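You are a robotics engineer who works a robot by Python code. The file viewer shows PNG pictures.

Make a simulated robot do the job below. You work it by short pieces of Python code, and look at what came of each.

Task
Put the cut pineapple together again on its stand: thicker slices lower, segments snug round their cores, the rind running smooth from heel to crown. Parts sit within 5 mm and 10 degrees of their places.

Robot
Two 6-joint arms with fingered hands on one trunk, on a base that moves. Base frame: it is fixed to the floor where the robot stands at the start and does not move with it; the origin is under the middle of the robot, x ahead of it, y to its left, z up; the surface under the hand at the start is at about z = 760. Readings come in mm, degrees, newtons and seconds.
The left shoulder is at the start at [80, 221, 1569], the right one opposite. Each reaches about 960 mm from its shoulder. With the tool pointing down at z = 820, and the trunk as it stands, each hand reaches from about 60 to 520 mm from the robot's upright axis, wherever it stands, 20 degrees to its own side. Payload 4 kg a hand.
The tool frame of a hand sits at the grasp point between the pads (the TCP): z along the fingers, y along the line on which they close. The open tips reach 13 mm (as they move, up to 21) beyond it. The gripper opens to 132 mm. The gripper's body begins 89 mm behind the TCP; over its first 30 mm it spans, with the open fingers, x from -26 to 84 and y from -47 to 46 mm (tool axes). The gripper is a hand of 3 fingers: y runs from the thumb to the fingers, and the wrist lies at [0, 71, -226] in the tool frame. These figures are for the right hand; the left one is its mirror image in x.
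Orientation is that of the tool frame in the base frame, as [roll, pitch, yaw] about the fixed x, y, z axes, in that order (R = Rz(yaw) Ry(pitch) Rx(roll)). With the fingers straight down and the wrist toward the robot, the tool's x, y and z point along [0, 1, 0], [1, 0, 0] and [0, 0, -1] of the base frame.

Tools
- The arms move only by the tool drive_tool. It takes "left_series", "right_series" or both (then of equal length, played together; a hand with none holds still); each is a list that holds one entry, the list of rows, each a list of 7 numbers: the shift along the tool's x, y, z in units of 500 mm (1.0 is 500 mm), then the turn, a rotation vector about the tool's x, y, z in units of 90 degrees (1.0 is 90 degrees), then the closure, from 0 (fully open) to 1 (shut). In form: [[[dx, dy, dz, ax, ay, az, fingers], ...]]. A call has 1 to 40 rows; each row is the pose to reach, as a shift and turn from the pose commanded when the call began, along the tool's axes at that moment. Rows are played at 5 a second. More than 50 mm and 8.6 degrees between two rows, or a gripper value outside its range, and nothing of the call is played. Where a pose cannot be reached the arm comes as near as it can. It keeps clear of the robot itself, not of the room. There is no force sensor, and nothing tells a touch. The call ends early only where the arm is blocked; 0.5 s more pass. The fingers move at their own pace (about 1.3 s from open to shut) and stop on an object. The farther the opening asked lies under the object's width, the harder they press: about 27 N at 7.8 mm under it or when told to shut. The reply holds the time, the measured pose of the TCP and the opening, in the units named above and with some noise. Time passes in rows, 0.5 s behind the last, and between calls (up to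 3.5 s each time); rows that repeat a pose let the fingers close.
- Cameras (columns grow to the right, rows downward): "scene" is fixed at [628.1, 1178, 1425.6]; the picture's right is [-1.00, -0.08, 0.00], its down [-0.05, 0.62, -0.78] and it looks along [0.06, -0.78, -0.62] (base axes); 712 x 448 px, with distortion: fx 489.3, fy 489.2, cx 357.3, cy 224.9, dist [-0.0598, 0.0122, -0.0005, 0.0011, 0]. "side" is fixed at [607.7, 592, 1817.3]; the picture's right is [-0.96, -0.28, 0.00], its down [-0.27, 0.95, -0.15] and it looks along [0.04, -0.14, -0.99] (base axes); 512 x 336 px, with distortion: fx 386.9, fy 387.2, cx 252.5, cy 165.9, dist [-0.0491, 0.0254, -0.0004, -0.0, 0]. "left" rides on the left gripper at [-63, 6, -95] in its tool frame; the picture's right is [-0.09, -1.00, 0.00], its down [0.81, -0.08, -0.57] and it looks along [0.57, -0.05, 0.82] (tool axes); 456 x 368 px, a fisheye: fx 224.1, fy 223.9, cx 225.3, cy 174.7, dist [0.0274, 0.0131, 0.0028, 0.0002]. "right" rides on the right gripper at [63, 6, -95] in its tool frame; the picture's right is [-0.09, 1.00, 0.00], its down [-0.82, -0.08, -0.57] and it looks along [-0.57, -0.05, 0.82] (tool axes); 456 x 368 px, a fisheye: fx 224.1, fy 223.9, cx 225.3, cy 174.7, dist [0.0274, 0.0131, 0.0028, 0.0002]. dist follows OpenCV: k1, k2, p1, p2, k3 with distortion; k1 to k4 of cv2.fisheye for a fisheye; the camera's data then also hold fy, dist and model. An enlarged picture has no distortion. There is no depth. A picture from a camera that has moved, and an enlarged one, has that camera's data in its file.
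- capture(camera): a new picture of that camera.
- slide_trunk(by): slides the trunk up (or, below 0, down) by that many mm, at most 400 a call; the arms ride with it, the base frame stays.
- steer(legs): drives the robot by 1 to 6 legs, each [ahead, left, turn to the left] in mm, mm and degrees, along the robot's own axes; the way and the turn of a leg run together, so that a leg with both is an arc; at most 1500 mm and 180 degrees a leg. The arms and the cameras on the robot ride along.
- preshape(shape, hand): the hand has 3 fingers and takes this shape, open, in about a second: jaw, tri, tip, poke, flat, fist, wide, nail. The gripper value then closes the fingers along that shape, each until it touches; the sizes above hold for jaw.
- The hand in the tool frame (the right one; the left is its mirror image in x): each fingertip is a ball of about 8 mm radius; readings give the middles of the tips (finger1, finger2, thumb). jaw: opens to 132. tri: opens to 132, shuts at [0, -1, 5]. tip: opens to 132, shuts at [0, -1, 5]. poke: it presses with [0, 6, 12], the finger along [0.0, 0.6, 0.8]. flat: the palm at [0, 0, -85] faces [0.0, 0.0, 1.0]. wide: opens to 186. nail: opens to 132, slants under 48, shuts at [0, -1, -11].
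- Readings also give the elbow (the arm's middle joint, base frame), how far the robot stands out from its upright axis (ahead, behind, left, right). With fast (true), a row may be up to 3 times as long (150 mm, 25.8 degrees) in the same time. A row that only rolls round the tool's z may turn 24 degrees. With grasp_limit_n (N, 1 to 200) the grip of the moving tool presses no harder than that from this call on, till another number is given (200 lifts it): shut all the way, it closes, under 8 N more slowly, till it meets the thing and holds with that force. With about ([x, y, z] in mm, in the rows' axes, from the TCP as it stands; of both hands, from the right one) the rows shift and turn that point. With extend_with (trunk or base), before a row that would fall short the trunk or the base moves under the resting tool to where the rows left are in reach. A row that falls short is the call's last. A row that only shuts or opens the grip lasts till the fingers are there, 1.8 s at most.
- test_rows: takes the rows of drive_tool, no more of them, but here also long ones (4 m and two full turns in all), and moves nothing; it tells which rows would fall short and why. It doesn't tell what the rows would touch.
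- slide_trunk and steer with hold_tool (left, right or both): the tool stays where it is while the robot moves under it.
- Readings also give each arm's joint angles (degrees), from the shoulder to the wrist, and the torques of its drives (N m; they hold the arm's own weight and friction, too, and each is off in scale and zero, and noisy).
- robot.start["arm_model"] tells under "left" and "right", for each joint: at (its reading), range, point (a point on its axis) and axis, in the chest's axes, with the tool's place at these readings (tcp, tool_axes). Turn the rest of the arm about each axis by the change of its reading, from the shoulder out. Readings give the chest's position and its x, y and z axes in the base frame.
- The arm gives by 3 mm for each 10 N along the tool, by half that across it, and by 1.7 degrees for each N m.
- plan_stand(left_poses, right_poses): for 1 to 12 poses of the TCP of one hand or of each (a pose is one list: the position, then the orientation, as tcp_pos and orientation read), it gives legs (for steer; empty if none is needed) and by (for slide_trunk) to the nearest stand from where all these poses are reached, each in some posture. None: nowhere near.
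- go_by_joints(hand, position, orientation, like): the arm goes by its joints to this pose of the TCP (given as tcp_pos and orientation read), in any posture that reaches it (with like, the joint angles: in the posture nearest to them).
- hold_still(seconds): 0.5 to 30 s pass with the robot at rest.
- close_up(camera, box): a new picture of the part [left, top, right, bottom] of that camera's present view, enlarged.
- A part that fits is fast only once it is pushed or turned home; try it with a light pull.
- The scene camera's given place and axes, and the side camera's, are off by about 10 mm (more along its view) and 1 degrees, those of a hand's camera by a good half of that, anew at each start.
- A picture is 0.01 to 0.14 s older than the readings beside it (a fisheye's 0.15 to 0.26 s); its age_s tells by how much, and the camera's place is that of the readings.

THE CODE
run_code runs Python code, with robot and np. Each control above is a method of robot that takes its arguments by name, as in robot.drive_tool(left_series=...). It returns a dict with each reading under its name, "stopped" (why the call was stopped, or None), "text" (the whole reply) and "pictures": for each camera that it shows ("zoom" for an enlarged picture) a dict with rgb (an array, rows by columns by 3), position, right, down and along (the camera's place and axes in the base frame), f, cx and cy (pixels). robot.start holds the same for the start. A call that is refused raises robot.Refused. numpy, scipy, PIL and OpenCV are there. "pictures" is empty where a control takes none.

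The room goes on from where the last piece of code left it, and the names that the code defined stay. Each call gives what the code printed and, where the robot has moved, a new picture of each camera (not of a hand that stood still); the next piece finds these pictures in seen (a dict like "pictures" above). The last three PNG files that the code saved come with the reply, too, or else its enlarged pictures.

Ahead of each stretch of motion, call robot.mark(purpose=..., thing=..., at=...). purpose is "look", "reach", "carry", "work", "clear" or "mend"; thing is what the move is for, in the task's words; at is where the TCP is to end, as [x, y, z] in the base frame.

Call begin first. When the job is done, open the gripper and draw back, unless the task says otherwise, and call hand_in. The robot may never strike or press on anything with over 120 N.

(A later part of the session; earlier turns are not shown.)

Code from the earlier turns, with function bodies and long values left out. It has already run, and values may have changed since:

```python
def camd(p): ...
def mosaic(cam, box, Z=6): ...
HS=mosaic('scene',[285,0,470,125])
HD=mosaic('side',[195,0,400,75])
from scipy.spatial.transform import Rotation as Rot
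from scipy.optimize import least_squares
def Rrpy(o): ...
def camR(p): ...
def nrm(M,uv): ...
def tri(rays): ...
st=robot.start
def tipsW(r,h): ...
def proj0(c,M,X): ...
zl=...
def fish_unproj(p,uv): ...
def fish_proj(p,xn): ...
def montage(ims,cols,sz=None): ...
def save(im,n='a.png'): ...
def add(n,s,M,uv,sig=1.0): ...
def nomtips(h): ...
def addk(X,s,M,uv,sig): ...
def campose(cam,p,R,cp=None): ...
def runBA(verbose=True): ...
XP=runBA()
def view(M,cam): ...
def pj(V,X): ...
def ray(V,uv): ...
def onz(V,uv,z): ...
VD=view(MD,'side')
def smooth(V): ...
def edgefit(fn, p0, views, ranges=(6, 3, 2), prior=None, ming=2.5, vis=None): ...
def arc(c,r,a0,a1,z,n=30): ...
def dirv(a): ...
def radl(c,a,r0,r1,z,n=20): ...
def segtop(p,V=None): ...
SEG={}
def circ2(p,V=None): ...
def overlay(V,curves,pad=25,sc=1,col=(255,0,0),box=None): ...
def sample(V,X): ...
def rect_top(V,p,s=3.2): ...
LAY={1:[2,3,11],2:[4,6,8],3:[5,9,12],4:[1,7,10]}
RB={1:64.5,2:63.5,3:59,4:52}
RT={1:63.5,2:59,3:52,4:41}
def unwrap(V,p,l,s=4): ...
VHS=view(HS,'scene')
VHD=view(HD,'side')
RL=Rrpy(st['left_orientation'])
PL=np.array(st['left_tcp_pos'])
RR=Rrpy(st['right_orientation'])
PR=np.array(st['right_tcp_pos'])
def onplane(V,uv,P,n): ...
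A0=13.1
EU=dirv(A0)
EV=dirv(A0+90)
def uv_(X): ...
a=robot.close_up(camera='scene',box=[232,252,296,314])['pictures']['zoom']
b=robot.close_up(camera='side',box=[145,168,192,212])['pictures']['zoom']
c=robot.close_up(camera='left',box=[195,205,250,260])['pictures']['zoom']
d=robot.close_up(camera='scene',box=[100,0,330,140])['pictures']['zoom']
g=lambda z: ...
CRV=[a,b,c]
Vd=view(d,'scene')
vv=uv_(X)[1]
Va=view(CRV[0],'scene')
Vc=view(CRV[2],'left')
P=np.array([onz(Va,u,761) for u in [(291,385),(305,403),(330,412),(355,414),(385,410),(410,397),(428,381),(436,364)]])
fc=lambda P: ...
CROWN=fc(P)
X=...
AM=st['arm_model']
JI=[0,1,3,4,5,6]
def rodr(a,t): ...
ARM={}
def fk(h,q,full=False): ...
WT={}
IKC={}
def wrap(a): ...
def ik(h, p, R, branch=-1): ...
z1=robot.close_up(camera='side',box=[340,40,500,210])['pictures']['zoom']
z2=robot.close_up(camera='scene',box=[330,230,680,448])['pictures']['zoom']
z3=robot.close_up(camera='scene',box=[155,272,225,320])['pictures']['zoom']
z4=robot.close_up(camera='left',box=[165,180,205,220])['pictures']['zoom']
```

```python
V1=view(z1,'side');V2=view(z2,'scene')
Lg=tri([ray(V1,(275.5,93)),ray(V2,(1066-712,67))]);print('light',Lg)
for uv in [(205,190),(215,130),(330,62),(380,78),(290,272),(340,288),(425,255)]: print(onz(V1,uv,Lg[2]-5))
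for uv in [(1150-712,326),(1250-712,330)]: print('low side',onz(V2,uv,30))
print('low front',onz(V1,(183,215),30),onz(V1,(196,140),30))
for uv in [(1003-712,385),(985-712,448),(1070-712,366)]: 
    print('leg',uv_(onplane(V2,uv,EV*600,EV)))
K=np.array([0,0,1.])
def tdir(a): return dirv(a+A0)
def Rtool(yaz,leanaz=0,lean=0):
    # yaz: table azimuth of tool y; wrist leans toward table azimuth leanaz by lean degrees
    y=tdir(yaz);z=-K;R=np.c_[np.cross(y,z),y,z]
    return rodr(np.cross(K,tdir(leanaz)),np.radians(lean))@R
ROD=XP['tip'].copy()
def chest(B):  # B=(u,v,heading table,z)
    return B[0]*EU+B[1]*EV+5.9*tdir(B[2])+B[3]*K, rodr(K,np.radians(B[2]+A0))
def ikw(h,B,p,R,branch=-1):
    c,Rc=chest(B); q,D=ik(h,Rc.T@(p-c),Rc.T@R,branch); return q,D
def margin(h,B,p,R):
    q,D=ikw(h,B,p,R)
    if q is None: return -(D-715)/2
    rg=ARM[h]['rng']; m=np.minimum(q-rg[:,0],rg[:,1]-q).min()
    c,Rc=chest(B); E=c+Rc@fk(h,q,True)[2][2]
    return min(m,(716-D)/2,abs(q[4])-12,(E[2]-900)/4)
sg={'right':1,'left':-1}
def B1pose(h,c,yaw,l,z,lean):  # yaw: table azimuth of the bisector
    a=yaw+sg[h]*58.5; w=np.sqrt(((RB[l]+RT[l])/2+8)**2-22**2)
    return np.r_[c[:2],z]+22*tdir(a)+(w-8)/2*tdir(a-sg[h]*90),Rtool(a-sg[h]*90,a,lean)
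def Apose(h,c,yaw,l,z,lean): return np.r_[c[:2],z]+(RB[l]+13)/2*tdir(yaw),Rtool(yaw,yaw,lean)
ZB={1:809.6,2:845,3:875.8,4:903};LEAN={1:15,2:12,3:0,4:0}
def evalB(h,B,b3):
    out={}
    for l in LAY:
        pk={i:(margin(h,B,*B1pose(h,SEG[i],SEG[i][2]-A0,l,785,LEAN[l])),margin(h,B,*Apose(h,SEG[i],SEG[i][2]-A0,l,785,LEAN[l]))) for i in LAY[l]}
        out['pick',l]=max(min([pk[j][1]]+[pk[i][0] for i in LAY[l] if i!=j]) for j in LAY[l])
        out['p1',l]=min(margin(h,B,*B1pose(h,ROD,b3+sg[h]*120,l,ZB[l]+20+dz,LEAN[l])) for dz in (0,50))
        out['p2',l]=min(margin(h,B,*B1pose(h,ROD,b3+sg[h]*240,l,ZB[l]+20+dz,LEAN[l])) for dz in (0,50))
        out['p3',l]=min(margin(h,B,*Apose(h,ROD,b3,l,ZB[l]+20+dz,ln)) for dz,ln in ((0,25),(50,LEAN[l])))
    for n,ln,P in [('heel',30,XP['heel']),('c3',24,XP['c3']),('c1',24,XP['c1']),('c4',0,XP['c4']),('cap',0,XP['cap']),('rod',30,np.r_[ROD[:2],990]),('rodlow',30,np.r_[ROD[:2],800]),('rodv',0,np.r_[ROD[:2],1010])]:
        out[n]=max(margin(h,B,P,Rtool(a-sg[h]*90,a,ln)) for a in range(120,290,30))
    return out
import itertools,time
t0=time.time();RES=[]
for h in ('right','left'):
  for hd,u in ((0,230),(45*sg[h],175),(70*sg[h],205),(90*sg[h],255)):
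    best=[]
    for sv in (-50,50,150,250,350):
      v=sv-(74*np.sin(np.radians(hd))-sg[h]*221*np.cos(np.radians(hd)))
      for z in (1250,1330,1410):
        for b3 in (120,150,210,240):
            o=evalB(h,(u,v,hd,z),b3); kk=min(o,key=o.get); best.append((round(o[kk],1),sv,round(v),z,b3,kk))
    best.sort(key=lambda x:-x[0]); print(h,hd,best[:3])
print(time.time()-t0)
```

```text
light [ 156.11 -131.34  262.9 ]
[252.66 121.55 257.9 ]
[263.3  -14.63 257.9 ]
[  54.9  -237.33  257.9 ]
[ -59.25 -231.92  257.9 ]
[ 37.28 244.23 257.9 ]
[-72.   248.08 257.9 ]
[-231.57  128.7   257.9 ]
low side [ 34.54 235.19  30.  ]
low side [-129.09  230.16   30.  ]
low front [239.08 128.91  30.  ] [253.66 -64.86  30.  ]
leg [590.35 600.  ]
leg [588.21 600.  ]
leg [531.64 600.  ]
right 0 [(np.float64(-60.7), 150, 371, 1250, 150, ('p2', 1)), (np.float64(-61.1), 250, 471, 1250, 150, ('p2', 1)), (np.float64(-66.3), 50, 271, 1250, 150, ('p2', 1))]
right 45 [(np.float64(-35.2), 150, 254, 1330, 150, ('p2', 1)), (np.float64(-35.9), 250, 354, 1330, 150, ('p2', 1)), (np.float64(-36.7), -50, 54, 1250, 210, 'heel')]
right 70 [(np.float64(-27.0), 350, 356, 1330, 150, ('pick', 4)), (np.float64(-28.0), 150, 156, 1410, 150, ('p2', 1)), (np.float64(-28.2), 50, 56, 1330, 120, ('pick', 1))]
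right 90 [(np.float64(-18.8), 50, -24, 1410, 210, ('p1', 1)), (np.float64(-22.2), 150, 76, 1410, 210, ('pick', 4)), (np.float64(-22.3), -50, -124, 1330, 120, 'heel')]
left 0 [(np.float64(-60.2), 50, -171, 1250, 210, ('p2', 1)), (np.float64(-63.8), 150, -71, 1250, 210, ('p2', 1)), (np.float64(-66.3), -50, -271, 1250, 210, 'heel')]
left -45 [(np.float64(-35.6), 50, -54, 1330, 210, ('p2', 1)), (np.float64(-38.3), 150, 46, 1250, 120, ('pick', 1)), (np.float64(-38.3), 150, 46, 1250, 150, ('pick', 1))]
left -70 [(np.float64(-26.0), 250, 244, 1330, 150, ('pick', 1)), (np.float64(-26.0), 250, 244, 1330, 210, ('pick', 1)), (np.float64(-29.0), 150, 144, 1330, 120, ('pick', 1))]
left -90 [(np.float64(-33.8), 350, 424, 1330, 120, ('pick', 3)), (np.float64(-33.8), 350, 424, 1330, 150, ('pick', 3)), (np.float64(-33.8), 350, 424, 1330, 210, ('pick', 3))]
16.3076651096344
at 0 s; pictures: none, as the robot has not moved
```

```python
for uv in [(962-712,385),(983-712,445)]:
    for u in (560,590):
        X=onplane(V2,uv,EU*u,EU); print('shelf edge',u,uv_(X),X[2])
RM={l:(RB[l]+RT[l])/2+1 for l in LAY}
def gpose(g,c,yaw,l,z,lean=None):
    c=np.r_[c[:2],z]; R=RM[l]
    if g[0]=='B1':
        s=g[1];a=yaw+s*58.5;w=np.sqrt((R+8)**2-22**2); ln={1:10,2:8,3:0,4:0}[l]
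        return c+22*tdir(a)+(w-8)/2*tdir(a-s*90),Rtool(a-s*90,a,ln)
    if g[0]=='B2':
        s=g[1];a=yaw+s*58.5;w=np.sqrt((R+8)**2-33.5**2); ln={1:6,2:4,3:0,4:0}[l]
        return c+33.5*tdir(a)+(w-8)/2*tdir(a-s*90),Rtool(a+s*90,a,ln)
    ln={1:15,2:10,3:8,4:5}[l] if lean is None else lean
    return c+(R+13)/2*tdir(yaw),Rtool(yaw+(180 if g[0]=='A2' else 0),yaw,ln)
GR=[('B1',1),('B1',-1),('B2',1),('B2',-1),('A',0),('A2',0)]
ZS=np.arange(1150,1590,40)
def feas(h,B3,poses):
    ok=[];qs=None
    for z in ZS:
        m=min(margin(h,B3+(z,),*p) for p in poses); ok.append(m>2)
    ok=np.array(ok)
    if ok.any():
        z=ZS[ok][len(ZS[ok])//2]; qs=ikw(h,B3+(z,),*poses[0])[0]
    return ok,qs
def table(B3,b0,show=True):
    PK={};PLc={}
    for l in LAY:
        for h in ('left','right'):
            for g_ in GR:
                for i in LAY[l]:
                    PK[i,h,g_]=feas(h,B3,[gpose(g_,SEG[i],SEG[i][2]-A0,l,785+dz) for dz in (0,60)])
                for k_ in range(3):
                    b=b0+120*k_; c=ROD+(19*tdir(b) if g_[0][0]=='A' else 0)
                    PLc[l,k_,h,g_]=feas(h,B3,[gpose(g_,c,b,l,ZB[l]+20+dz) for dz in (0,45)])
    return PK,PLc
t0=time.time()
B3=(275,170,0)
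PK,PLc=table(B3,30)
print(time.time()-t0)
f=lambda o:('%d-%d(%d)'%(ZS[o[0]][0],ZS[o[0]][-1],o[1][5]) if o[0].any() else '-').ljust(16)
print(' '*9,''.join(str(g_).ljust(16) for g_ in GR))
for l in LAY:
    for i in LAY[l]:
        for h in ('left','right'): print(f'S{i:<3}{h[0]}    ',''.join(f(PK[i,h,g_]) for g_ in GR))
    if l in(1,4):
      for k_ in range(3):
        for h in ('left','right'): print(f' b{30+120*k_:<4}{h[0]}  ',''.join(f(PLc[l,k_,h,g_]) for g_ in GR))
```

```text
shelf edge 560 [560.   487.54] 444.37597988295806
shelf edge 590 [590.   536.19] 538.3227296170686
shelf edge 560 [560.   555.97] 445.9960461177093
shelf edge 590 [590.   598.18] 539.7902861323498
2.0170702934265137
          ('B1', 1)       ('B1', -1)      ('B2', 1)       ('B2', -1)      ('A', 0)        ('A2', 0)       
S2  l     -               1430-1430(65)   -               1270-1470(-101) -               1270-1510(-139) 
S2  r     1550-1550(48)   -               1310-1550(-109) 1310-1550(155)  -               1310-1550(-154) 
S3  l     -               -               1270-1510(139)  1270-1470(-129) -               -               
S3  r     1430-1470(67)   -               1310-1510(-90)  1310-1550(-163) -               1270-1550(-128) 
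S11 l     1510-1510(-57)  -               1310-1550(103)  1550-1550(-164) -               1310-1550(144)  
S11 r     1150-1150(107)  -               -               1190-1390(-129) -               1150-1270(-107) 
 b30  l   -               -               1150-1310(-158) -               -               -               
 b30  r   -               -               1150-1310(-158) 1150-1150(129)  -               -               
 b150 l   1190-1430(132)  1190-1430(-152) -               -               1270-1470(162)  -               
 b150 r   1150-1390(-97)  1150-1430(-159) 1270-1350(72)   -               1230-1430(-113) 1350-1350(47)   
 b270 l   -               -               -               1150-1310(142)  -               -               
 b270 r   1150-1310(130)  1230-1270(64)   -               1150-1390(-106) 1150-1270(94)   1190-1270(-84)  
S4  l     1430-1550(-69)  1550-1550(-4)   1350-1550(85)   1310-1550(158)  -               1310-1550(123)  
S4  r     1310-1550(136)  1350-1550(70)   -               1390-1550(-71)  1310-1550(95)   1470-1550(-52)  
S6  l     1310-1550(89)   1310-1550(156)  1430-1550(-55)  -               1310-1550(110)  1510-1550(-35)  
S6  r     1510-1510(-27)  1270-1510(-102) 1310-1550(120)  1430-1470(61)   1430-1470(-57)  1310-1550(97)   
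S8  l     1470-1550(38)   1270-1550(107)  1310-1550(-108) 1470-1510(-49)  1390-1510(68)   1350-1550(-84)  
S8  r     -               -               -               1190-1350(105)  -               1230-1430(134)  
S5  l     1270-1550(148)  1270-1550(-123) -               -               1310-1550(-159) -               
S5  r     1230-1470(-102) 1430-1510(-165) 1390-1430(56)   -               1270-1510(-122) -               
S9  l     1310-1550(-104) 1510-1550(-45)  1510-1550(42)   1310-1550(99)   1390-1550(-70)  1390-1550(77)   
S9  r     -               1270-1510(110)  -               1470-1470(-45)  1310-1550(132)  1470-1470(-23)  
S12 l     1550-1550(32)   1310-1550(90)   1310-1550(-117) 1470-1550(-59)  1510-1550(50)   1310-1550(-96)  
S12 r     -               -               -               1230-1430(107)  -               1230-1430(146)  
S1  l     1190-1390(-101) -               1310-1310(67)   1230-1470(126)  1310-1350(-65)  1190-1390(100)  
S1  r     1310-1550(143)  1350-1550(79)   -               1390-1550(-73)  1310-1550(105)  1470-1550(-46)  
S7  l     -               1550-1550(39)   1310-1550(151)  1310-1550(-107) -               1310-1550(-152) 
S7  r     1350-1550(78)   1550-1550(20)   1390-1550(-74)  1310-1550(-139) 1510-1550(41)   1310-1550(-108) 
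S10 l     1270-1550(128)  1270-1550(-143) -               -               1470-1550(164)  -               
S10 r     -               1150-1270(-163) -               -               1150-1270(-124) -               
 b30  l   -               -               1150-1390(-160) -               -               -               
 b30  r   -               -               1150-1430(-159) 1150-1350(128)  -               1150-1350(163)  
 b150 l   1150-1470(138)  1150-1470(-154) -               -               1430-1550(164)  -               
 b150 r   1190-1430(-105) 1150-1510(-163) 1350-1390(73)   -               1150-1510(-128) -               
 b270 l   -               -               -               1150-1390(144)  -               -               
 b270 r   1150-1430(130)  -               -               1150-1430(-111) 1150-1390(103)  1310-1350(-78)
at 0 s; pictures: none, as the robot has not moved
```

```python
# fast vectorised IK over stands
def ikv(h,P,Rm):
    c=IKC[h];W=P+Rm@WT[h]; d=W-c['S']; rho=np.hypot(d[:,0],d[:,1]); D=np.linalg.norm(d,axis=1)
    e=(c['E']-c['S'])[[0,2]];w=(c['W']-c['E'])[[0,2]];L1=np.linalg.norm(e);L2=np.linalg.norm(w)
    b=np.arccos(np.clip((D*D-L1*L1-L2*L2)/(2*L1*L2),-1,1)); a1=np.arctan2(d[:,2],rho)-np.arctan2(L2*np.sin(b),L1+L2*np.cos(b))
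    A=c['axs'];q1=np.arctan2(d[:,1],d[:,0])*np.sign(A[0][2]);q2=a1-np.arctan2(e[1],e[0]);q3=b-(np.arctan2(w[1],w[0])-np.arctan2(e[1],e[0]))
    rv=lambda a,t:Rot.from_rotvec(t[:,None]*a).as_matrix()
    R3=rv(A[0],q1)@rv(A[1],q2+q3)
    z=A[3];y=A[4]-z*(A[4]@z);y=y/np.linalg.norm(y);B=np.c_[np.cross(y,z),y,z];M=B.T@R3.transpose(0,2,1)@Rm@c['R0'].T@B
    s=-1;q5=np.arctan2(s*np.hypot(M[:,0,2],M[:,1,2]),M[:,2,2]); q4=np.arctan2(s*M[:,1,2],s*M[:,0,2]); q6=np.arctan2(s*M[:,2,1],-s*M[:,2,0])
    q=np.degrees(np.c_[q1,q2,q3,q4,q5,q6]); return q,D,L1*np.sin(a1)
STN=np.array([(u,v,hd,z) for u in (275,335,395) for v in range(100,361,40) for hd in (-15,0,15,30) for z in range(1270,1560,40)],float)
CC=np.array([chest(B)[0] for B in STN]);CR=np.array([chest(B)[1] for B in STN])
def batch(h,poses):
    ok=np.ones(len(STN),bool);q0=None
    for p,R in poses:
        q,D,ez=ikv(h,np.einsum('nij,ni->nj',CR,p-CC),CR.transpose(0,2,1)@R); rg=ARM[h]['rng']
        m=np.minimum(q-rg[:,0],rg[:,1]-q).min(1)
        ok&=(m>3)&(D<708)&(np.abs(q[:,4])>14)&(STN[:,3]+ez>920)
        if q0 is None: q0=q
        else: ok&=np.abs(q[:,5]-q0[:,5])<60
    return ok,q0
t0=time.time()
HG=[(h,g_) for h in ('left','right') for g_ in GR]
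PKb={(i,h,g_):batch(h,[gpose(g_,SEG[i],SEG[i][2]-A0,l,785+dz) for dz in (0,50)]) for l in LAY for i in LAY[l] for h,g_ in HG}
def placeposes(g_,b,l):
    c=ROD+(19*tdir(b) if g_[0][0]=='A' else 0)
    ps=[gpose(g_,c,b,l,ZB[l]+20+dz) for dz in (0,45)]
    if g_[0][0]=='A': ps.append(gpose(g_,c,b,l,ZB[l]+28,lean=22))
    return ps
PLb={(l,b,h,g_):batch(h,placeposes(g_,b,l)) for l in LAY for b in range(0,360,15) for h,g_ in HG}
print(time.time()-t0)
PEN={'B1':{1:0,2:0,3:0,4:20},'B2':{1:15,2:25,3:60,4:250},'A':{1:0,2:0,3:0,4:0},'A2':{1:40,2:40,3:40,4:40}}
def opcost(i,l,b,h,g_,hpen):
    o1,q1=PKb[i,h,g_];o2,q2=PLb[l,b%360,h,g_]
    dq=np.abs(q1-q2)[:,3:].max(1)
    c=dq+PEN[g_[0]][l]+(hpen if h=='left' else 0)+np.where(np.sign(q1[:,5])!=np.sign(q2[:,5]),400,0)
    return np.where(o1&o2,c,5000)
def solve(b0,hpen=60):
    tot=0;det={}
    for l in LAY:
        best=np.full(len(STN),1e9);arg=[None]*len(STN)
        cache={}
        def bestop(i,b,gs):
            key=(i,b%360,tuple(gs))
            if key not in cache:
                opts=[(h,g_) for h in('left','right') for g_ in gs]
                C=np.array([opcost(i,l,b,h,g_,hpen)+(150 if g_[0][0]=='A' and len(gs)>2 else 0) for h,g_ in opts]); cache[key]=(C.min(0),C.argmin(0),opts)
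            return cache[key]
        for k1 in range(3):
          for s in (1,-1):
            b1=b0+120*k1;b2=b1+s*120;b3=b2+s*120
            for pm in itertools.permutations(LAY[l]):
                o=[bestop(pm[0],b1,GR),bestop(pm[1],b2,[('B1',s),('B2',s),GR[4],GR[5]]),bestop(pm[2],b3,GR[4:])]
                c=o[0][0]+o[1][0]+o[2][0]
                for n in np.where(c<best)[0]: arg[n]=(pm,(b1%360,b2%360,b3%360),o)
                best=np.minimum(best,c)
        tot=tot+best;det[l]=(best,arg)
    return tot,det
SOL={b0:solve(b0) for b0 in range(0,120,15)}
def show(b0,n):
    tot,det=SOL[b0];print('b0',b0,'stand',STN[n],round(tot[n]))
    for l in LAY:
        pm,bs,o=det[l][1][n]; s=''
        for i,b,oo in zip(pm,bs,o):
            h,g_=oo[2][oo[1][n]]; s+=f' | S{i}->{b} {h[0]} {g_[0]}{g_[1]:+d} J7 {PKb[i,h,g_][1][n,5]:.0f}>{PLb[l,b,h,g_][1][n,5]:.0f} c{oo[0][n]:.0f}'
        print('  ',l,s)
for u in (275,335,395):
    c=sorted([(SOL[b0][0][n],b0,n) for b0 in SOL for n in np.where(STN[:,0]==u)[0]])
    for x in c[:2]: show(x[1],x[2])
print(time.time()-t0)
```

```text
2.9196650981903076
b0 105 stand [ 275.  260.   30. 1470.] 772
   1  | S3->345 r B2-1 J7 159>146 c28 | S11->225 r B2-1 J7 -124>-65 c74 | S2->105 r A2+0 J7 168>77 c131
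   2  | S8->345 r B2-1 J7 87>151 c89 | S4->225 r B1-1 J7 40>88 c48 | S6->105 r A+0 J7 -67>-82 c15
   3  | S12->345 r B2+1 J7 -167>-120 c108 | S5->105 r B1+1 J7 -103>-66 c37 | S9->225 r A+0 J7 119>117 c25
   4  | S1->225 r B1-1 J7 59>99 c59 | S10->105 r B1-1 J7 -164>-125 c60 | S7->345 r A2+0 J7 -103>-162 c98
b0 105 stand [ 275.  340.   15. 1350.] 853
   1  | S11->225 r B1+1 J7 97>155 c58 | S3->345 r B2+1 J7 -121>-125 c34 | S2->105 r A2+0 J7 166>80 c126
   2  | S8->345 r B2-1 J7 95>154 c84 | S4->225 r B2-1 J7 -109>-84 c54 | S6->105 r A+0 J7 -90>-99 c11
   3  | S12->345 r B2-1 J7 107>155 c108 | S9->225 r B1-1 J7 103>102 c7 | S5->105 r A+0 J7 -150>-103 c47
   4  | S10->105 r A+0 J7 -136>-107 c187 | S1->225 r B1+1 J7 120>160 c60 | S7->345 r A2+0 J7 -131>-168 c77
b0 90 stand [ 335.  340.   30. 1550.] 724
   1  | S3->330 r B2-1 J7 124>146 c37 | S11->210 r B1-1 J7 20>80 c60 | S2->90 r A2+0 J7 136>78 c98
   2  | S6->90 r B1+1 J7 -36>-46 c10 | S8->330 r B2-1 J7 74>153 c105 | S4->210 r A2+0 J7 -88>-40 c88
   3  | S12->330 r B2+1 J7 -151>-107 c104 | S5->90 r B1+1 J7 -100>-55 c47 | S9->210 r A+0 J7 92>113 c22
   4  | S7->330 r B1+1 J7 42>46 c30 | S10->90 r B1+1 J7 -82>-59 c62 | S1->210 r A+0 J7 58>120 c62
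b0 90 stand [ 335.  300.   30. 1550.] 728
   1  | S3->330 r B2-1 J7 133>154 c36 | S11->210 r B1-1 J7 22>84 c63 | S2->90 r A2+0 J7 145>82 c103
   2  | S6->90 r B1+1 J7 -31>-42 c11 | S8->330 r B2-1 J7 78>161 c108 | S4->210 r A+0 J7 40>111 c71
   3  | S12->330 r B2+1 J7 -148>-104 c104 | S5->90 r B1+1 J7 -94>-51 c44 | S9->210 r A+0 J7 103>119 c23
   4  | S1->210 r B1-1 J7 43>102 c78 | S7->330 r B1+1 J7 53>50 c36 | S10->90 r A+0 J7 -98>-77 c51
b0 105 stand [ 395.  300.   15. 1550.] 739
   1  | S2->105 r B1-1 J7 -45>-105 c60 | S3->345 r B2-1 J7 144>138 c21 | S11->225 r A2+0 J7 -88>-46 c83
   2  | S8->345 r B2-1 J7 82>146 c88 | S4->225 r B2-1 J7 -53>-64 c42 | S6->105 r A+0 J7 -48>-74 c25
   3  | S12->345 r B2+1 J7 -141>-114 c89 | S5->105 r B1+1 J7 -87>-61 c37 | S9->225 r A+0 J7 119>107 c40
   4  | S1->225 r B1-1 J7 47>93 c66 | S10->105 r B1-1 J7 -144>-118 c62 | S7->345 r A2+0 J7 -74>-160 c126
b0 105 stand [ 395.  220.   30. 1510.] 741
   1  | S2->105 r B2-1 J7 84>51 c48 | S3->345 r B2-1 J7 163>152 c30 | S11->225 r A+0 J7 55>98 c43
   2  | S6->105 r B1-1 J7 -77>-113 c36 | S8->345 r B2-1 J7 95>156 c87 | S4->225 r A+0 J7 45>110 c65
   3  | S9->225 r B1-1 J7 117>98 c38 | S12->345 r B2+1 J7 -134>-115 c90 | S5->105 r A+0 J7 -98>-82 c44
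   4  | S1->225 r B1-1 J7 51>101 c71 | S10->105 r B1-1 J7 -139>-117 c61 | S7->345 r A2+0 J7 -67>-157 c130
3.5516605377197266
at 0 s; pictures: none, as the robot has not moved
```

```python
def foremost(hd): c,s=np.cos(np.radians(hd)),np.sin(np.radians(hd)); return 165*c+148*s+100
STN=[]
for hd in (15,30,45,60,75):
  for fm in (590,640,690):
    for sv in (60,110,160,210,260):
      for z in (1430,1470,1510,1545,1570):
        STN.append((fm-foremost(hd),sv-(80*np.sin(np.radians(hd))-221*np.cos(np.radians(hd))),hd,z))
STN=np.array(STN);CC=np.array([chest(B)[0] for B in STN]);CR=np.array([chest(B)[1] for B in STN])
h='right'
def batch(h,poses,mm=5):
    ok=np.ones(len(STN),bool);q0=None
    for p,R in poses:
        q,D,ez=ikv(h,np.einsum('nij,ni->nj',CR,p-CC),CR.transpose(0,2,1)@R); rg=ARM[h]['rng']
        m=np.minimum(q-rg[:,0],rg[:,1]-q).min(1)
        ok&=(m>mm)&(D<708)&(np.abs(q[:,4])>16)&(STN[:,3]+ez>920)
        if q0 is None: q0=q
        else: ok&=np.abs(q[:,5]-q0[:,5])<60
    return ok,q0
PKb={(i,g_):batch(h,[gpose(g_,SEG[i],SEG[i][2]-A0,l,785+dz) for dz in (0,50)]) for l in LAY for i in LAY[l] for g_ in GR}
PLb={(l,b,g_):batch(h,placeposes(g_,b,l)) for l in LAY for b in range(0,360,10) for g_ in GR}
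# round parts
def anyok(P,ln,dzs=(0,50)):
    return np.array([batch(h,[(P+dz*K,Rtool(a-90,a,ln)) for dz in dzs])[0] for a in range(90,361,15)])
RP={n:anyok(P,ln,dzs) for n,ln,P,dzs in [('heel',29,XP['heel']-6*K,(0,50)),('c3',24,XP['c3'],(0,50)),('c1',24,XP['c1'],(0,50)),('c2',0,XP['c2'],(0,50)),('c4',0,XP['c4'],(0,50)),('cap',0,XP['cap']-5*K,(0,50)),('rod',29,np.r_[ROD[:2],800],(0,100,200)),('rodv',0,np.r_[ROD[:2],900],(0,130))]}
base_ok=np.all([RP[n].sum(0)>=3 for n in RP],0); print(base_ok.sum(),len(STN))
PEN={'B1':{1:0,2:0,3:0,4:20},'B2':{1:40,2:60,3:120,4:400},'A':{1:0,2:0,3:0,4:0},'A2':{1:150,2:150,3:150,4:150}}
def dq(a,b): return np.abs(a-b)[:,3:].max(1)
def solve(b0):
    tot=np.where(base_ok,0,1e4);det={}
    for l in LAY:
        C=[];OP=[]
        for k1 in range(3):
          for s in (1,-1):
            bs=[(b0+120*k1+s*120*j)%360 for j in range(3)]
            for pm in itertools.permutations(LAY[l]):
              for gs in itertools.product(GR[:5],[('B1',s),('B2',s),GR[4]],GR[4:]):
                ok=np.ones(len(STN),bool)
                for i,b,g_ in zip(pm,bs,gs): ok=ok&PKb[i,g_][0]&PLb[l,b,g_][0]
                if not (ok&base_ok).any(): continue
                qs=[x for i,b,g_ in zip(pm,bs,gs) for x in (PKb[i,g_][1],PLb[l,b,g_][1])]
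                c=sum(np.maximum(dq(qs[j],qs[j+1]),70) for j in range(5))+sum(PEN[g_[0]][l] for g_ in gs)+sum(200 for g_ in gs[:2] if g_[0]=='A')
                c=c+.4*np.abs(qs[0][:,5]-100)+.4*np.abs(qs[-1][:,5]-100)+sum(100*(np.sign(qs[2*j][:,5])!=np.sign(qs[2*j+1][:,5])) for j in range(3))
                C.append(np.where(ok,c,5000));OP.append((pm,bs,gs))
        if not C: return np.full(len(STN),1e5),None
        C=np.array(C);tot=tot+C.min(0);det[l]=(C,OP)
    return tot,det
t0=time.time();SOL={b0:solve(b0) for b0 in range(0,120,10)};print(time.time()-t0)
def show(b0,n):
    tot,det=SOL[b0];print('b0',b0,'stand',STN[n],'foremost',round(STN[n,0]+foremost(STN[n,2])),round(tot[n]),{k:int(RP[k][:,n].sum()) for k in RP})
    for l in LAY:
        C,OP=det[l];pm,bs,gs=OP[C[:,n].argmin()]
        print('  ',l,''.join(f' | S{i}->{b} {g_[0]}{g_[1]:+d} J7 {PKb[i,g_][1][n,5]:.0f}>{PLb[l,b,g_][1][n,5]:.0f}' for i,b,g_ in zip(pm,bs,gs)))
FM=np.round(STN[:,0]+foremost(STN[:,2]))
for fm in (590,640,690):
    c=sorted([(SOL[b0][0][n],b0,n) for b0 in SOL for n in np.where(FM==fm)[0]])
    for x in c[:3]: show(x[1],x[2])
```

```text
101 375
0.9628105163574219
b0 110 stand [ 268.68  359.7    45.   1430.  ] foremost 590 3315 {'heel': 5, 'c3': 10, 'c1': 11, 'c2': 11, 'c4': 8, 'cap': 6, 'rod': 6, 'rodv': 10}
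   1  | S3->350 B2+1 J7 -128>-138 | S11->230 B2-1 J7 -145>-89 | S2->110 A2+0 J7 138>62
   2  | S4->350 B2+1 J7 -82>-142 | S8->230 B1-1 J7 -90>74 | S6->110 A+0 J7 -84>-107
   3  | S5->110 B1+1 J7 -129>-91 | S12->350 B2-1 J7 92>134 | S9->230 A+0 J7 88>103
   4  | S7->350 B2+1 J7 -93>-147 | S10->110 B1+1 J7 -108>-94 | S1->230 A+0 J7 69>107
b0 110 stand [ 268.68  309.7    45.   1430.  ] foremost 590 3330 {'heel': 5, 'c3': 10, 'c1': 12, 'c2': 12, 'c4': 7, 'cap': 6, 'rod': 7, 'rodv': 8}
   1  | S3->350 B2+1 J7 -121>-133 | S11->230 B2-1 J7 -136>-85 | S2->110 A2+0 J7 144>67
   2  | S8->350 B2-1 J7 84>137 | S4->230 B2-1 J7 -124>-89 | S6->110 A+0 J7 -77>-102
   3  | S12->350 B2-1 J7 99>140 | S9->230 B1-1 J7 89>87 | S5->110 A+0 J7 -153>-107
   4  | S1->230 B1+1 J7 100>144 | S7->350 B2+1 J7 -80>-142 | S10->110 A+0 J7 -129>-112
b0 100 stand [ 268.68  309.7    45.   1430.  ] foremost 590 3330 {'heel': 5, 'c3': 10, 'c1': 12, 'c2': 12, 'c4': 7, 'cap': 6, 'rod': 7, 'rodv': 8}
   1  | S3->340 B2+1 J7 -121>-123 | S11->220 B2-1 J7 -136>-76 | S2->100 A2+0 J7 144>76
   2  | S8->340 B2-1 J7 84>148 | S4->220 B2-1 J7 -124>-81 | S6->100 A+0 J7 -77>-94
   3  | S12->340 B2-1 J7 99>151 | S9->220 B1-1 J7 89>95 | S5->100 A+0 J7 -153>-99
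   4  | S1->220 B1+1 J7 100>155 | S7->340 B2+1 J7 -80>-132 | S10->100 A+0 J7 -129>-104
b0 110 stand [ 323.11  361.39   30.   1470.  ] foremost 640 3173 {'heel': 3, 'c3': 10, 'c1': 11, 'c2': 11, 'c4': 9, 'cap': 4, 'rod': 7, 'rodv': 9}
   1  | S3->350 B2+1 J7 -116>-130 | S11->230 B2-1 J7 -129>-81 | S2->110 A2+0 J7 139>65
   2  | S8->350 B2-1 J7 80>134 | S4->230 B2-1 J7 -124>-86 | S6->110 A+0 J7 -70>-98
   3  | S5->110 B1+1 J7 -115>-83 | S12->350 B2-1 J7 97>137 | S9->230 A+0 J7 97>103
   4  | S7->350 B2+1 J7 -70>-140 | S10->110 B1+1 J7 -97>-87 | S1->230 A+0 J7 67>108
b0 110 stand [ 323.11  411.39   30.   1470.  ] foremost 640 3187 {'heel': 4, 'c3': 10, 'c1': 12, 'c2': 12, 'c4': 9, 'cap': 4, 'rod': 7, 'rodv': 10}
   1  | S3->350 B2+1 J7 -125>-135 | S11->230 B2-1 J7 -138>-85 | S2->110 A2+0 J7 132>59
   2  | S8->350 B2-1 J7 74>128 | S6->110 B1+1 J7 -58>-80 | S4->230 A2+0 J7 -116>-71
   3  | S5->110 B1+1 J7 -124>-88 | S12->350 B2-1 J7 90>131 | S9->230 A+0 J7 82>98
   4  | S7->350 B2+1 J7 -81>-145 | S10->110 B1+1 J7 -102>-91 | S1->230 A+0 J7 63>103
b0 10 stand [ 318.68  309.7    45.   1470.  ] foremost 640 3197 {'heel': 5, 'c3': 11, 'c1': 13, 'c2': 12, 'c4': 9, 'cap': 8, 'rod': 7, 'rodv': 9}
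   1  | S3->130 B2+1 J7 -117>63 | S11->250 B1+1 J7 91>113 | S2->10 A2+0 J7 133>158
   2  | S6->130 B1+1 J7 -44>-94 | S4->250 B1+1 J7 69>117 | S8->10 A2+0 J7 116>157
   3  | S5->130 B1+1 J7 -113>-102 | S12->10 B2-1 J7 100>118 | S9->250 A+0 J7 100>87
   4  | S7->10 B2+1 J7 -59>-163 | S10->130 B1+1 J7 -95>-105 | S1->250 A+0 J7 65>91
b0 0 stand [ 373.11  411.39   30.   1510.  ] foremost 690 2804 {'heel': 4, 'c3': 11, 'c1': 13, 'c2': 13, 'c4': 11, 'cap': 7, 'rod': 8, 'rodv': 11}
   1  | S3->0 B2-1 J7 114>109 | S2->120 B2+1 J7 157>62 | S11->240 A2+0 J7 -105>-79
   2  | S6->120 B2+1 J7 52>67 | S4->240 B1+1 J7 57>116 | S8->0 A2+0 J7 104>160
   3  | S12->0 B2+1 J7 -143>-155 | S5->120 B1+1 J7 -117>-95 | S9->240 A+0 J7 74>85
   4  | S10->120 B1+1 J7 -92>-98 | S1->240 B1+1 J7 81>121 | S7->0 A2+0 J7 115>160
b0 110 stand [ 368.68  159.7    45.   1430.  ] foremost 690 2822 {'heel': 3, 'c3': 8, 'c1': 12, 'c2': 10, 'c4': 10, 'cap': 9, 'rod': 7, 'rodv': 6}
   1  | S2->350 B2+1 J7 -99>-121 | S3->110 B2+1 J7 -93>102 | S11->230 A+0 J7 71>107
   2  | S8->350 B2-1 J7 106>157 | S6->110 B2+1 J7 136>107 | S4->230 A+0 J7 52>116
   3  | S12->350 B2-1 J7 124>159 | S9->230 B1-1 J7 128>103 | S5->110 A+0 J7 -107>-95
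   4  | S1->230 B1+1 J7 105>163 | S10->110 B1-1 J7 -146>-128 | S7->350 A2+0 J7 -73>-163
b0 90 stand [ 368.68  309.7    45.   1510.  ] foremost 690 2840 {'heel': 4, 'c3': 11, 'c1': 12, 'c2': 12, 'c4': 12, 'cap': 8, 'rod': 9, 'rodv': 10}
   1  | S3->330 B2-1 J7 115>148 | S2->90 B2+1 J7 158>94 | S11->210 A+0 J7 54>95
   2  | S8->210 B2-1 J7 79>-67 | S4->330 B2+1 J7 -67>-115 | S6->90 A+0 J7 -50>-79
   3  | S12->330 B2-1 J7 103>156 | S9->210 B1-1 J7 93>95 | S5->90 A+0 J7 -127>-85
   4  | S7->210 B1+1 J7 34>161 | S10->90 B1-1 J7 -158>-120 | S1->330 A2+0 J7 -89>-160
at 0 s; pictures: none, as the robot has not moved
```

```python
ZL=[1390,1430,1470,1510,1545,1575]
STN=[]
for hd in (15,30,45,60,75):
  for fm in (590,640,690,740):
    for sv in (60,100,140,180,220,260):
      for z in ZL:
        STN.append((fm-foremost(hd),sv-(80*np.sin(np.radians(hd))-221*np.cos(np.radians(hd))),hd,z))
STN=np.array(STN);CC=np.array([chest(B)[0] for B in STN]);CR=np.array([chest(B)[1] for B in STN])
def tl(pose,t):
    p,R=pose; return p,R@rodr(np.array([1.,0,0]),np.radians(-t))   # wrist toward the thumb side
def merge(vs):
    ok,q=vs[0]; q=q.copy(); which=np.zeros(len(ok),int)
    for j,(o,qq) in enumerate(vs[1:]):
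        m=~ok&o; q[m]=qq[m]; which[m]=j+1; ok=ok|o
    return ok,q
GR2=[('B1',1,0),('B1',-1,0),('B2',1,0),('B2',-1,0),('B1',1,10),('B1',-1,10),('A',0,0),('A2',0,0)]
PKb={(i,g_):batch(h,[tl(gpose(g_,SEG[i],SEG[i][2]-A0,l,785+dz),g_[2]) for dz in (0,50)],3) for l in LAY for i in LAY[l] for g_ in GR2}
PLb={(l,b,g_):batch(h,[tl(p,g_[2]) for p in placeposes(g_,b,l)],3) for l in LAY for b in range(0,360,10) for g_ in GR2}
RP={n:anyok(P,ln,dzs) for n,ln,P,dzs in [('heel',29,XP['heel']-6*K,(0,50)),('cap',0,XP['cap']-5*K,(0,50)),('rod',29,np.r_[ROD[:2],800],(0,100,200))]}
nz=len(ZL)
base_ok=np.repeat(np.all([(RP[n].sum(0)>=3).reshape(-1,nz).any(1) for n in RP],0),nz)
def solve(b0):
    tot=0;det={}
    for l in LAY:
        C=[];OP=[]
        for k1 in range(3):
          for s in (1,-1):
            bs=[(b0+120*k1+s*120*j)%360 for j in range(3)]
            for pm in itertools.permutations(LAY[l]):
              for gs in itertools.product(GR2[:7],[('B1',s,0),('B1',s,10),('B2',s,0),GR2[6]],GR2[6:]):
                ok=base_ok
                for i,b,g_ in zip(pm,bs,gs): ok=ok&PKb[i,g_][0]&PLb[l,b,g_][0]
                if not ok.any(): continue
                qs=[x for i,b,g_ in zip(pm,bs,gs) for x in (PKb[i,g_][1],PLb[l,b,g_][1])]
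                c=sum(np.maximum(dq(qs[j],qs[j+1]),70) for j in range(5))+sum(PEN[g_[0]][l]+(g_[2]>0)*{1:50,2:30,3:0,4:-10}[l] for g_ in gs)+sum(200 for g_ in gs[:2] if g_[0]=='A')
                c=c+.3*np.abs(qs[0][:,5]-60)+.3*np.abs(qs[-1][:,5]-60)+sum(60*(np.sign(qs[2*j][:,5])!=np.sign(qs[2*j+1][:,5])) for j in range(3))
                C.append(np.where(ok,c,5000));OP.append((pm,bs,gs))
        if not C: return np.full(len(STN)//nz,1e5),None
        C=np.array(C);tot=tot+C.min(0).reshape(-1,nz).min(1);det[l]=(C,OP)
    return tot,det
t0=time.time();SOL={b0:solve(b0) for b0 in range(0,120,10)};print(time.time()-t0)
def show(b0,m):
    tot,det=SOL[b0];print('b0',b0,'stand',STN[m*nz,:3],'foremost',FM[m],round(tot[m]))
    for l in LAY:
        C,OP=det[l];n=m*nz+C[:,m*nz:m*nz+nz].min(0).argmin();j=C[:,n].argmin();pm,bs,gs=OP[j]
        print('  ',l,[z for z,c in zip(ZL,C[j,m*nz:m*nz+nz]) if c<5000],''.join(f' | S{i}->{b} {g_[0]}{g_[1]:+d}/{g_[2]} J7 {PKb[i,g_][1][n,5]:.0f}>{PLb[l,b,g_][1][n,5]:.0f}' for i,b,g_ in zip(pm,bs,gs)))
FM=np.round(STN[:,0]+foremost(STN[:,2]))[::nz]
for fm in (590,640,690,740):
    c=sorted([(SOL[b0][0][n],b0,n) for b0 in SOL for n in np.where(FM==fm)[0]])
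    for x in c[:3]: show(x[1],x[2])
```

```text
11.119187593460083
b0 110 stand [279.33 181.22  60.  ] foremost 590.0 2044
   1 [1510, 1545]  | S3->350 B2-1/0 J7 137>125 | S11->230 B1-1/0 J7 22>67 | S2->110 A2+0/0 J7 148>66
   2 [1510, 1545, 1575]  | S8->350 B2-1/0 J7 74>128 | S6->110 B2+1/0 J7 80>80 | S4->230 A+0/0 J7 39>88
   3 [1545]  | S5->110 B1+1/0 J7 -94>-69 | S12->350 B1-1/10 J7 -45>-23 | S9->230 A+0/0 J7 106>100
   4 [1575]  | S1->230 B1-1/10 J7 47>87 | S7->350 B1+1/10 J7 66>36 | S10->110 A+0/0 J7 -87>-89
b0 0 stand [279.33 181.22  60.  ] foremost 590.0 2046
   1 [1510, 1545]  | S3->0 B2-1/0 J7 137>113 | S11->240 B1-1/0 J7 22>57 | S2->120 A2+0/0 J7 148>58
   2 [1510, 1545, 1575]  | S8->0 B2-1/0 J7 74>116 | S6->120 B2+1/0 J7 80>71 | S4->240 A+0/0 J7 39>79
   3 [1545]  | S5->120 B1+1/0 J7 -94>-77 | S12->0 B1-1/10 J7 -45>-32 | S9->240 A+0/0 J7 106>91
   4 [1575]  | S1->240 B1-1/10 J7 47>78 | S7->0 B1+1/10 J7 66>28 | S10->120 A+0/0 J7 -87>-98
b0 110 stand [279.33 221.22  60.  ] foremost 590.0 2075
   1 [1545]  | S3->350 B2-1/0 J7 127>119 | S11->230 B1-1/0 J7 20>62 | S2->110 A2+0/0 J7 139>62
   2 [1545, 1575]  | S8->350 B2-1/0 J7 71>122 | S4->230 B1-1/0 J7 10>65 | S6->110 A+0/0 J7 -53>-79
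   3 [1545]  | S5->110 B1+1/0 J7 -99>-73 | S12->350 B1-1/10 J7 -47>-27 | S9->230 A+0/0 J7 95>96
   4 [1575]  | S1->350 B1+1/10 J7 94>32 | S10->110 B1+1/0 J7 -75>-73 | S7->230 A+0/0 J7 22>98
b0 100 stand [318.68 359.7   45.  ] foremost 640.0 1973
   1 [1545]  | S3->340 B2-1/0 J7 112>121 | S2->100 B2+1/0 J7 165>75 | S11->220 A+0/0 J7 40>78
   2 [1545, 1575]  | S4->340 B2+1/0 J7 -69>-115 | S6->100 B1+1/0 J7 -44>-59 | S8->220 A+0/0 J7 -38>85
   3 [1545]  | S5->100 B1+1/0 J7 -113>-72 | S12->340 B1-1/10 J7 -49>-27 | S9->220 A+0/0 J7 71>96
   4 [1575]  | S1->220 B1-1/10 J7 33>84 | S7->340 B1+1/10 J7 22>33 | S10->100 A+0/0 J7 -104>-93
b0 110 stand [318.68 279.7   45.  ] foremost 640.0 1995
   1 [1545]  | S3->350 B2-1/0 J7 124>122 | S11->230 B1-1/0 J7 22>63 | S2->110 A2+0/0 J7 134>63
   2 [1575]  | S8->350 B2-1/0 J7 72>124 | S6->110 B2+1/0 J7 69>76 | S4->230 A+0/0 J7 31>84
   3 [1575]  | S5->110 B1+1/0 J7 -93>-70 | S12->350 B1-1/10 J7 -42>-26 | S9->230 A+0/0 J7 90>91
   4 [1575]  | S1->350 B1+1/10 J7 93>33 | S10->110 B1+1/0 J7 -75>-74 | S7->230 A+0/0 J7 23>98
b0 80 stand [318.68 239.7   45.  ] foremost 640.0 2005
   1 [1510]  | S3->80 B1+1/10 J7 54>-37 | S2->320 B1-1/10 J7 -59>-5 | S11->200 A+0/0 J7 52>117
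   2 [1545]  | S6->80 B1+1/0 J7 -27>-34 | S8->320 B1-1/10 J7 -68>-3 | S4->200 A+0/0 J7 38>126
   3 [1575]  | S5->80 B1+1/0 J7 -87>-39 | S12->320 B1-1/10 J7 -40>3 | S9->200 A+0/0 J7 102>130
   4 [1510, 1545]  | S1->200 B1-1/10 J7 48>119 | S7->320 B1+1/10 J7 72>66 | S10->80 A+0/0 J7 -97>-69
b0 100 stand [373.11 291.39  30.  ] foremost 690.0 1873
   1 [1510]  | S2->100 B2-1/0 J7 84>47 | S3->340 B2-1/0 J7 135>147 | S11->220 A+0/0 J7 54>95
   2 [1545]  | S8->340 B1+1/10 J7 1>48 | S6->100 B1+1/0 J7 -24>-53 | S4->220 A+0/0 J7 33>102
   3 [1545, 1575]  | S9->220 B1-1/0 J7 93>87 | S12->340 B1+1/10 J7 15>44 | S5->100 A+0/0 J7 -97>-76
   4 [1575]  | S1->220 B1-1/10 J7 44>97 | S7->340 B1+1/10 J7 74>47 | S10->100 A+0/0 J7 -88>-82
b0 90 stand [368.68 239.7   45.  ] foremost 690.0 1907
   1 [1545]  | S2->90 B1-1/0 J7 -56>-99 | S3->330 B1-1/10 J7 -23>-14 | S11->210 A+0/0 J7 50>96
   2 [1545, 1575]  | S4->210 B1-1/0 J7 1>88 | S8->330 B1+1/10 J7 5>54 | S6->90 A+0/0 J7 -39>-63
   3 [1575]  | S9->210 B1-1/0 J7 99>96 | S12->330 B1+1/0 J7 16>49 | S5->90 A+0/0 J7 -92>-69
   4 [1575]  | S1->210 B1-1/10 J7 40>107 | S7->330 B1+1/10 J7 83>56 | S10->90 A+0/0 J7 -86>-75
b0 90 stand [373.11 291.39  30.  ] foremost 690.0 1910
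   1 [1510]  | S2->90 B2-1/0 J7 84>54 | S3->330 B2-1/0 J7 135>161 | S11->210 A+0/0 J7 54>104
   2 [1545]  | S8->330 B1+1/10 J7 1>55 | S6->90 B1+1/0 J7 -24>-44 | S4->210 A+0/0 J7 33>112
   3 [1575]  | S9->210 B1-1/0 J7 93>96 | S12->330 B1+1/0 J7 13>47 | S5->90 A+0/0 J7 -97>-68
   4 [1545, 1575]  | S1->210 B1-1/10 J7 44>107 | S7->330 B1+1/10 J7 74>55 | S10->90 A+0/0 J7 -88>-74
b0 0 stand [423.11 411.39  30.  ] foremost 740.0 1803
   1 [1545]  | S3->0 B2-1/0 J7 101>105 | S2->120 B2+1/0 J7 127>57 | S11->240 A+0/0 J7 46>64
   2 [1575]  | S4->0 B1+1/10 J7 49>19 | S6->120 B1+1/0 J7 -30>-80 | S8->240 A+0/0 J7 -32>69
   3 [1575]  | S5->120 B1+1/0 J7 -103>-89 | S12->0 B1-1/0 J7 -28>-43 | S9->240 A+0/0 J7 64>75
   4 [1575]  | S10->120 B1+1/10 J7 -90>-99 | S7->0 B1-1/10 J7 -32>-49 | S1->240 A+0/0 J7 41>81
b0 90 stand [423.11 251.39  30.  ] foremost 740.0 1820
   1 [1545]  | S2->90 B1-1/0 J7 -50>-95 | S3->330 B1-1/10 J7 -16>-10 | S11->210 A+0/0 J7 52>100
   2 [1575]  | S8->330 B1+1/0 J7 11>54 | S6->90 B1+1/0 J7 -9>-37 | S4->210 A+0/0 J7 22>110
   3 [1545, 1575]  | S9->210 B1-1/0 J7 110>100 | S12->330 B1+1/10 J7 22>58 | S5->90 A+0/0 J7 -84>-66
   4 [1575]  | S7->210 B1-1/10 J7 48>112 | S1->330 B1+1/10 J7 94>61 | S10->90 A+0/0 J7 -80>-71
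b0 90 stand [423.11 291.39  30.  ] foremost 740.0 1840
   1 [1545]  | S2->90 B1-1/0 J7 -58>-100 | S3->330 B1-1/10 J7 -25>-14 | S11->210 A+0/0 J7 53>95
   2 [1575]  | S8->330 B1+1/10 J7 8>55 | S6->90 B1+1/0 J7 -11>-42 | S4->210 A+0/0 J7 17>104
   3 [1575]  | S9->210 B1-1/0 J7 104>95 | S12->330 B1+1/0 J7 19>50 | S5->90 A+0/0 J7 -88>-70
   4 [1575]  | S7->210 B1-1/10 J7 44>107 | S1->330 B1+1/10 J7 88>56 | S10->90 A+0/0 J7 -85>-75
at 0 s; pictures: none, as the robot has not moved
```

```python
Vl2=view(zl[2],'left')
for uv in [(218,362),(290,383),(355,404)]: X=onz(Vl2,uv,0); print('far wall foot',X,uv_(X))
Vs0=view(st['pictures']['scene'],'scene')
for uv in [(600,168),(660,235),(711,290)]: X=onz(Vs0,uv,0); print('cabinet foot',X,uv_(X))
def rows_from(P0,R0,poses,cl):
    return [list(map(float,np.r_[R0.T@(p-P0)/500,Rot.from_matrix(R0.T@R).as_rotvec(degrees=True)/90,c])) for (p,R),c in zip(poses,cl)]
rng=np.random.default_rng(0)
def cmd_pose(P,R,n=24,amp=25,rot=12,tips=None):
    # the pose that rows are counted from, read back from test_rows (moves nothing)
    D=[]
    for i in range(n):
        t=rng.uniform(-amp,amp,3);w=rng.uniform(-rot,rot,3)
        r=robot.test_rows(right_series=[[list(map(float,np.r_[t/500,w/90,0.]))]])
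        k_=[k for k in r if 'fingertips' in k]
        if k_ and 'every row is in reach' in r: D.append((t,Rot.from_rotvec(w,degrees=True).as_matrix(),np.array(r[k_[0]])))
    def res(v):
        Rr=R@Rot.from_rotvec(v[3:6],degrees=True).as_matrix();T=v[6:].reshape(3,3)
        return np.r_[np.concatenate([((v[:3]+(t+T@W.T)@Rr.T)-X).ravel() for t,W,X in D]),(T-tips).ravel()*.29/.6]
    s=least_squares(res,np.r_[P,0,0,0,tips.ravel()])
    return s.x[:3],R@Rot.from_rotvec(s.x[3:6],degrees=True).as_matrix(),s.x[6:].reshape(3,3),np.std(s.fun),len(D)
t0=time.time()
o=cmd_pose(PR,RR,tips=np.array(st['right_fingertips']));print(o[0],Rot.from_matrix(o[1]).as_euler('xyz',degrees=True),o[2:],time.time()-t0)
print(robot.test_rows(right_series=[[[0,0.5,0,0,0,0,0]]])['text'])
```

```text
far wall foot [ 624.76 2607.      0.  ] [1199.38 2397.55]
far wall foot [ 312.67 2404.76    0.  ] [ 849.58 2271.31]
far wall foot [  75.25 2268.57    0.  ] [ 587.47 2192.48]
cabinet foot [ -600.82 -1262.05     0.  ] [ -871.23 -1093.03]
cabinet foot [-692.31 -677.84    0.  ] [-827.92 -503.29]
cabinet foot [-754.58 -327.28    0.  ] [-809.12 -147.74]
[563.36  47.48 998.13] [179.96   0.04  90.06] (array([[ 12.05,  74.3 ,   4.9 ],
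       [-11.77,  74.27,   5.03],
       [  0.19, -74.76,   4.03]]), np.float64(0.27887274353451824), 10) 7.847503423690796
right hand would fall short: row 1 (row 1: the arm is stretched; short by 231.0 mm and 0.0 degrees; no clear posture reaches the last pose from here; with extend_with the robot looks for a place from which the rows are in reach)
right fingertips at the last pose, as now bent (base frame): [[888.0, 60.0, 993.0], [888.0, 36.0, 993.0], [739.0, 48.0, 994.0]]
at 0 s; pictures: scene, side
```

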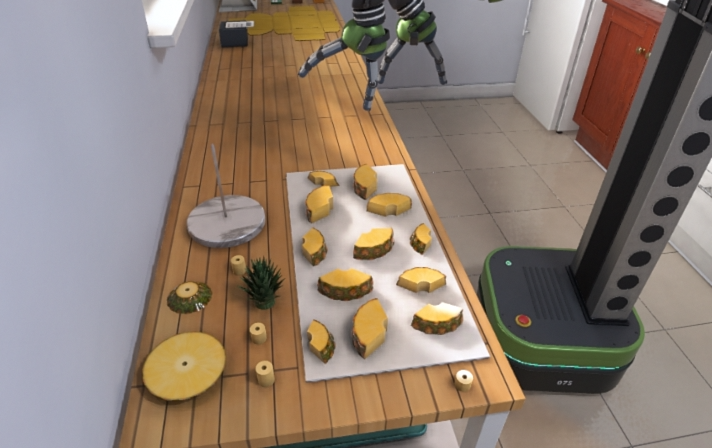

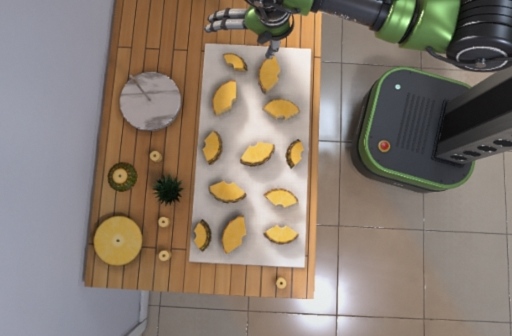

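```python
def cmd_pose(hand,P,R,tips,n=16):
    D=[]
    for i in range(n):
        t=rng.uniform(-1,1,3)*(250 if i%2 else 20);w=rng.uniform(-1,1,3)*(25 if i%4==0 else 2)
        r=robot.test_rows(**{hand+'_series':[[list(map(float,np.r_[t/500,w/90,0.]))]]})
        k_=[k for k in r if 'fingertips' in k][0]
        D.append((t,Rot.from_rotvec(w,degrees=True).as_matrix(),np.array(r[k_])))
    def res(v):
        Rr=R@Rot.from_rotvec(v[3:6],degrees=True).as_matrix();T=v[6:].reshape(3,3)
        return np.r_[np.concatenate([((v[:3]+(t+T@W.T)@Rr.T)-X).ravel() for t,W,X in D]),(T-tips).ravel()*.29/.4]
    s=least_squares(res,np.r_[P,0,0,0,tips.ravel()])
    return s.x[:3],R@Rot.from_rotvec(s.x[3:6],degrees=True).as_matrix(),s.x[6:].reshape(3,3),np.std(s.fun)
CL0=cmd_pose('left',PL,RL,nomtips('left'));CR0=cmd_pose('right',PR,RR,nomtips('right'))
for o in (CL0,CR0): print(o[0],Rot.from_matrix(o[1]).as_euler('xyz',degrees=True),o[2].ravel(),o[3])
Bnow=(0,0,-A0,1568.8)
def virt(B,p,R):
    c,Rc=chest(B);c0,R0=chest(Bnow); return c0+R0@Rc.T@(p-c),R0@Rc.T@R
def vtest(B,p,R):
    r=robot.test_rows(right_series=[rows_from(CR0[0],CR0[1],[virt(B,p,R)],[0])]); return r['text'].split('\n')[0][:170]
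PLAN={(369,240,45):[(1,1545,2,90,('B1',-1,0)),(1,1545,3,330,('B1',-1,10)),(1,1545,11,210,('A',0,0)),(2,1575,4,210,('B1',-1,0)),(2,1575,8,330,('B1',1,10)),(2,1575,6,90,('A',0,0)),
 (3,1575,9,210,('B1',-1,0)),(3,1575,12,330,('B1',1,0)),(3,1575,5,90,('A',0,0)),(4,1575,1,210,('B1',-1,10)),(4,1575,7,330,('B1',1,10)),(4,1575,10,90,('A',0,0))]}
for S_,pl in PLAN.items():
    for l,z,i,b,g_ in pl:
        B=S_+(z,)
        pk=tl(gpose(g_,SEG[i],SEG[i][2]-A0,l,785),g_[2]);pc=tl(placeposes(g_,b,l)[0],g_[2])
        print(i,ikw(h,B,*pk)[0].round(),vtest(B,*pk));print('   ',ikw(h,B,*pc)[0].round(),vtest(B,*pc))
```

```text
[ 726.55  220.81 1039.54] [151.33   0.02  89.99] [-11.93  74.09   5.17  11.95  74.05   5.33  -0.02 -74.83   4.27] 0.2676992601407907
[563.65  47.55 998.29] [-179.99    0.03   90.03] [ 12.04  74.08   5.   -12.01  74.05   5.09   0.16 -74.92   4.09] 0.2778547058655899
2 [ 80. -17.  84. -28. -98. -56.] right hand would fall short: row 1 (row 1: joint 5 at its end (1 is at the shoulder); short by 679.0 mm and 26.0 degrees; another posture of the arm reaches the last pose
    [ 33.  14.  58. -43. -72. -99.] right hand would fall short: row 1 (row 1: joint 5 at its end (1 is at the shoulder); short by 607.0 mm and 77.0 degrees; another posture of the arm reaches the last pose
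3 [  63.  -12.   81.   -2. -101.  -24.] right hand would fall short: row 1 (row 1: joint 5 at its end (1 is at the shoulder); short by 608.0 mm and 44.0 degrees; another posture of the arm reaches the last pose
    [ 55.  27.  40.   3. -98. -14.] right hand would fall short: row 1 (row 1: joint 5 at its end (1 is at the shoulder); short by 671.0 mm and 46.0 degrees; another posture of the arm reaches the last pose
11 [  1.  16.  43.  48. -90.  50.] every row is in reach
    [ 68.  -8.  81.  59. -50.  96.] right hand would fall short: row 1 (row 1: joint 5 at its end (1 is at the shoulder); short by 645.0 mm and 165.0 degrees; another posture of the arm reaches the last pos
4 [ 99. -29.  85.  10. -96.   1.] right hand would fall short: row 1 (row 1: joint 5 at its end (1 is at the shoulder); short by 598.0 mm and 105.0 degrees; another posture of the arm reaches the last pos
    [ 59.  -2.  80.  41. -65.  88.] right hand would fall short: row 1 (row 1: joint 5 at its end (1 is at the shoulder); short by 637.0 mm and 162.0 degrees; another posture of the arm reaches the last pos
8 [ -9.  -0.  64.  -6. -95.   5.] right hand would fall short: row 1 (row 1: joint 5 at its end (1 is at the shoulder); short by 377.0 mm and 15.0 degrees; another posture of the arm reaches the last pose
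    [ 51.  28.  39.  20. -91.  54.] right hand would fall short: row 1 (row 1: joint 5 at its end (1 is at the shoulder); short by 666.0 mm and 106.0 degrees; another posture of the arm reaches the last pos
6 [-25. -14.  73. -34. -97. -39.] right hand would fall short: row 1 (row 1: joint 5 at its end (1 is at the shoulder); short by 470.0 mm and 72.0 degrees; another posture of the arm reaches the last pose
    [ 27.  17.  52. -47. -90. -63.] right hand would fall short: row 1 (row 1: joint 5 at its end (1 is at the shoulder); short by 589.0 mm and 46.0 degrees; another posture of the arm reaches the last pose
9 [-19. -21.  82.  47. -43.  99.] every row is in reach
    [ 60.   1.  81.  40. -76.  96.] right hand would fall short: row 1 (row 1: joint 5 at its end (1 is at the shoulder); short by 629.0 mm and 162.0 degrees; another posture of the arm reaches the last pos
12 [-33.  13.  46.  12. -97.  16.] every row is in reach
    [  56.   24.   50.   30. -101.   49.] right hand would fall short: row 1 (row 1: joint 5 at its end (1 is at the shoulder); short by 657.0 mm and 106.0 degrees; another posture of the arm reaches the last pos
5 [  7. -19.  78. -60. -37. -92.] right hand would fall short: row 1 (row 1: joint 5 at its end (1 is at the shoulder); short by 491.0 mm and 127.0 degrees; another posture of the arm reaches the last pos
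    [ 28.  14.  63. -46. -94. -69.] right hand would fall short: row 1 (row 1: joint 5 at its end (1 is at the shoulder); short by 585.0 mm and 46.0 degrees; another posture of the arm reaches the last pose
1 [ 87. -10.  75.  21. -87.  40.] right hand would fall short: row 1 (row 1: joint 5 at its end (1 is at the shoulder); short by 716.0 mm and 133.0 degrees; another posture of the arm reaches the last pos
    [ 54.   2.  86.  28. -79. 107.] right hand would fall short: row 1 (row 1: joint 5 at its end (1 is at the shoulder); short by 623.0 mm and 162.0 degrees; another posture of the arm reaches the last pos
7 [-16. -32.  89.  36. -55.  83.] right hand would fall short: row 1 (row 1: joint 5 at its end (1 is at the shoulder); short by 487.0 mm and 87.0 degrees; another posture of the arm reaches the last pose
    [  52.   17.   68.   24. -102.   56.] right hand would fall short: row 1 (row 1: joint 5 at its end (1 is at the shoulder); short by 649.0 mm and 106.0 degrees; another posture of the arm reaches the last pos
10 [-18.   9.  50. -55. -47. -86.] every row is in reach
    [ 30.  12.  72. -44. -96. -75.] right hand would fall short: row 1 (row 1: joint 5 at its end (1 is at the shoulder); short by 584.0 mm and 45.0 degrees; another posture of the arm reaches the last pose
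at 0 s; pictures: scene, side
```

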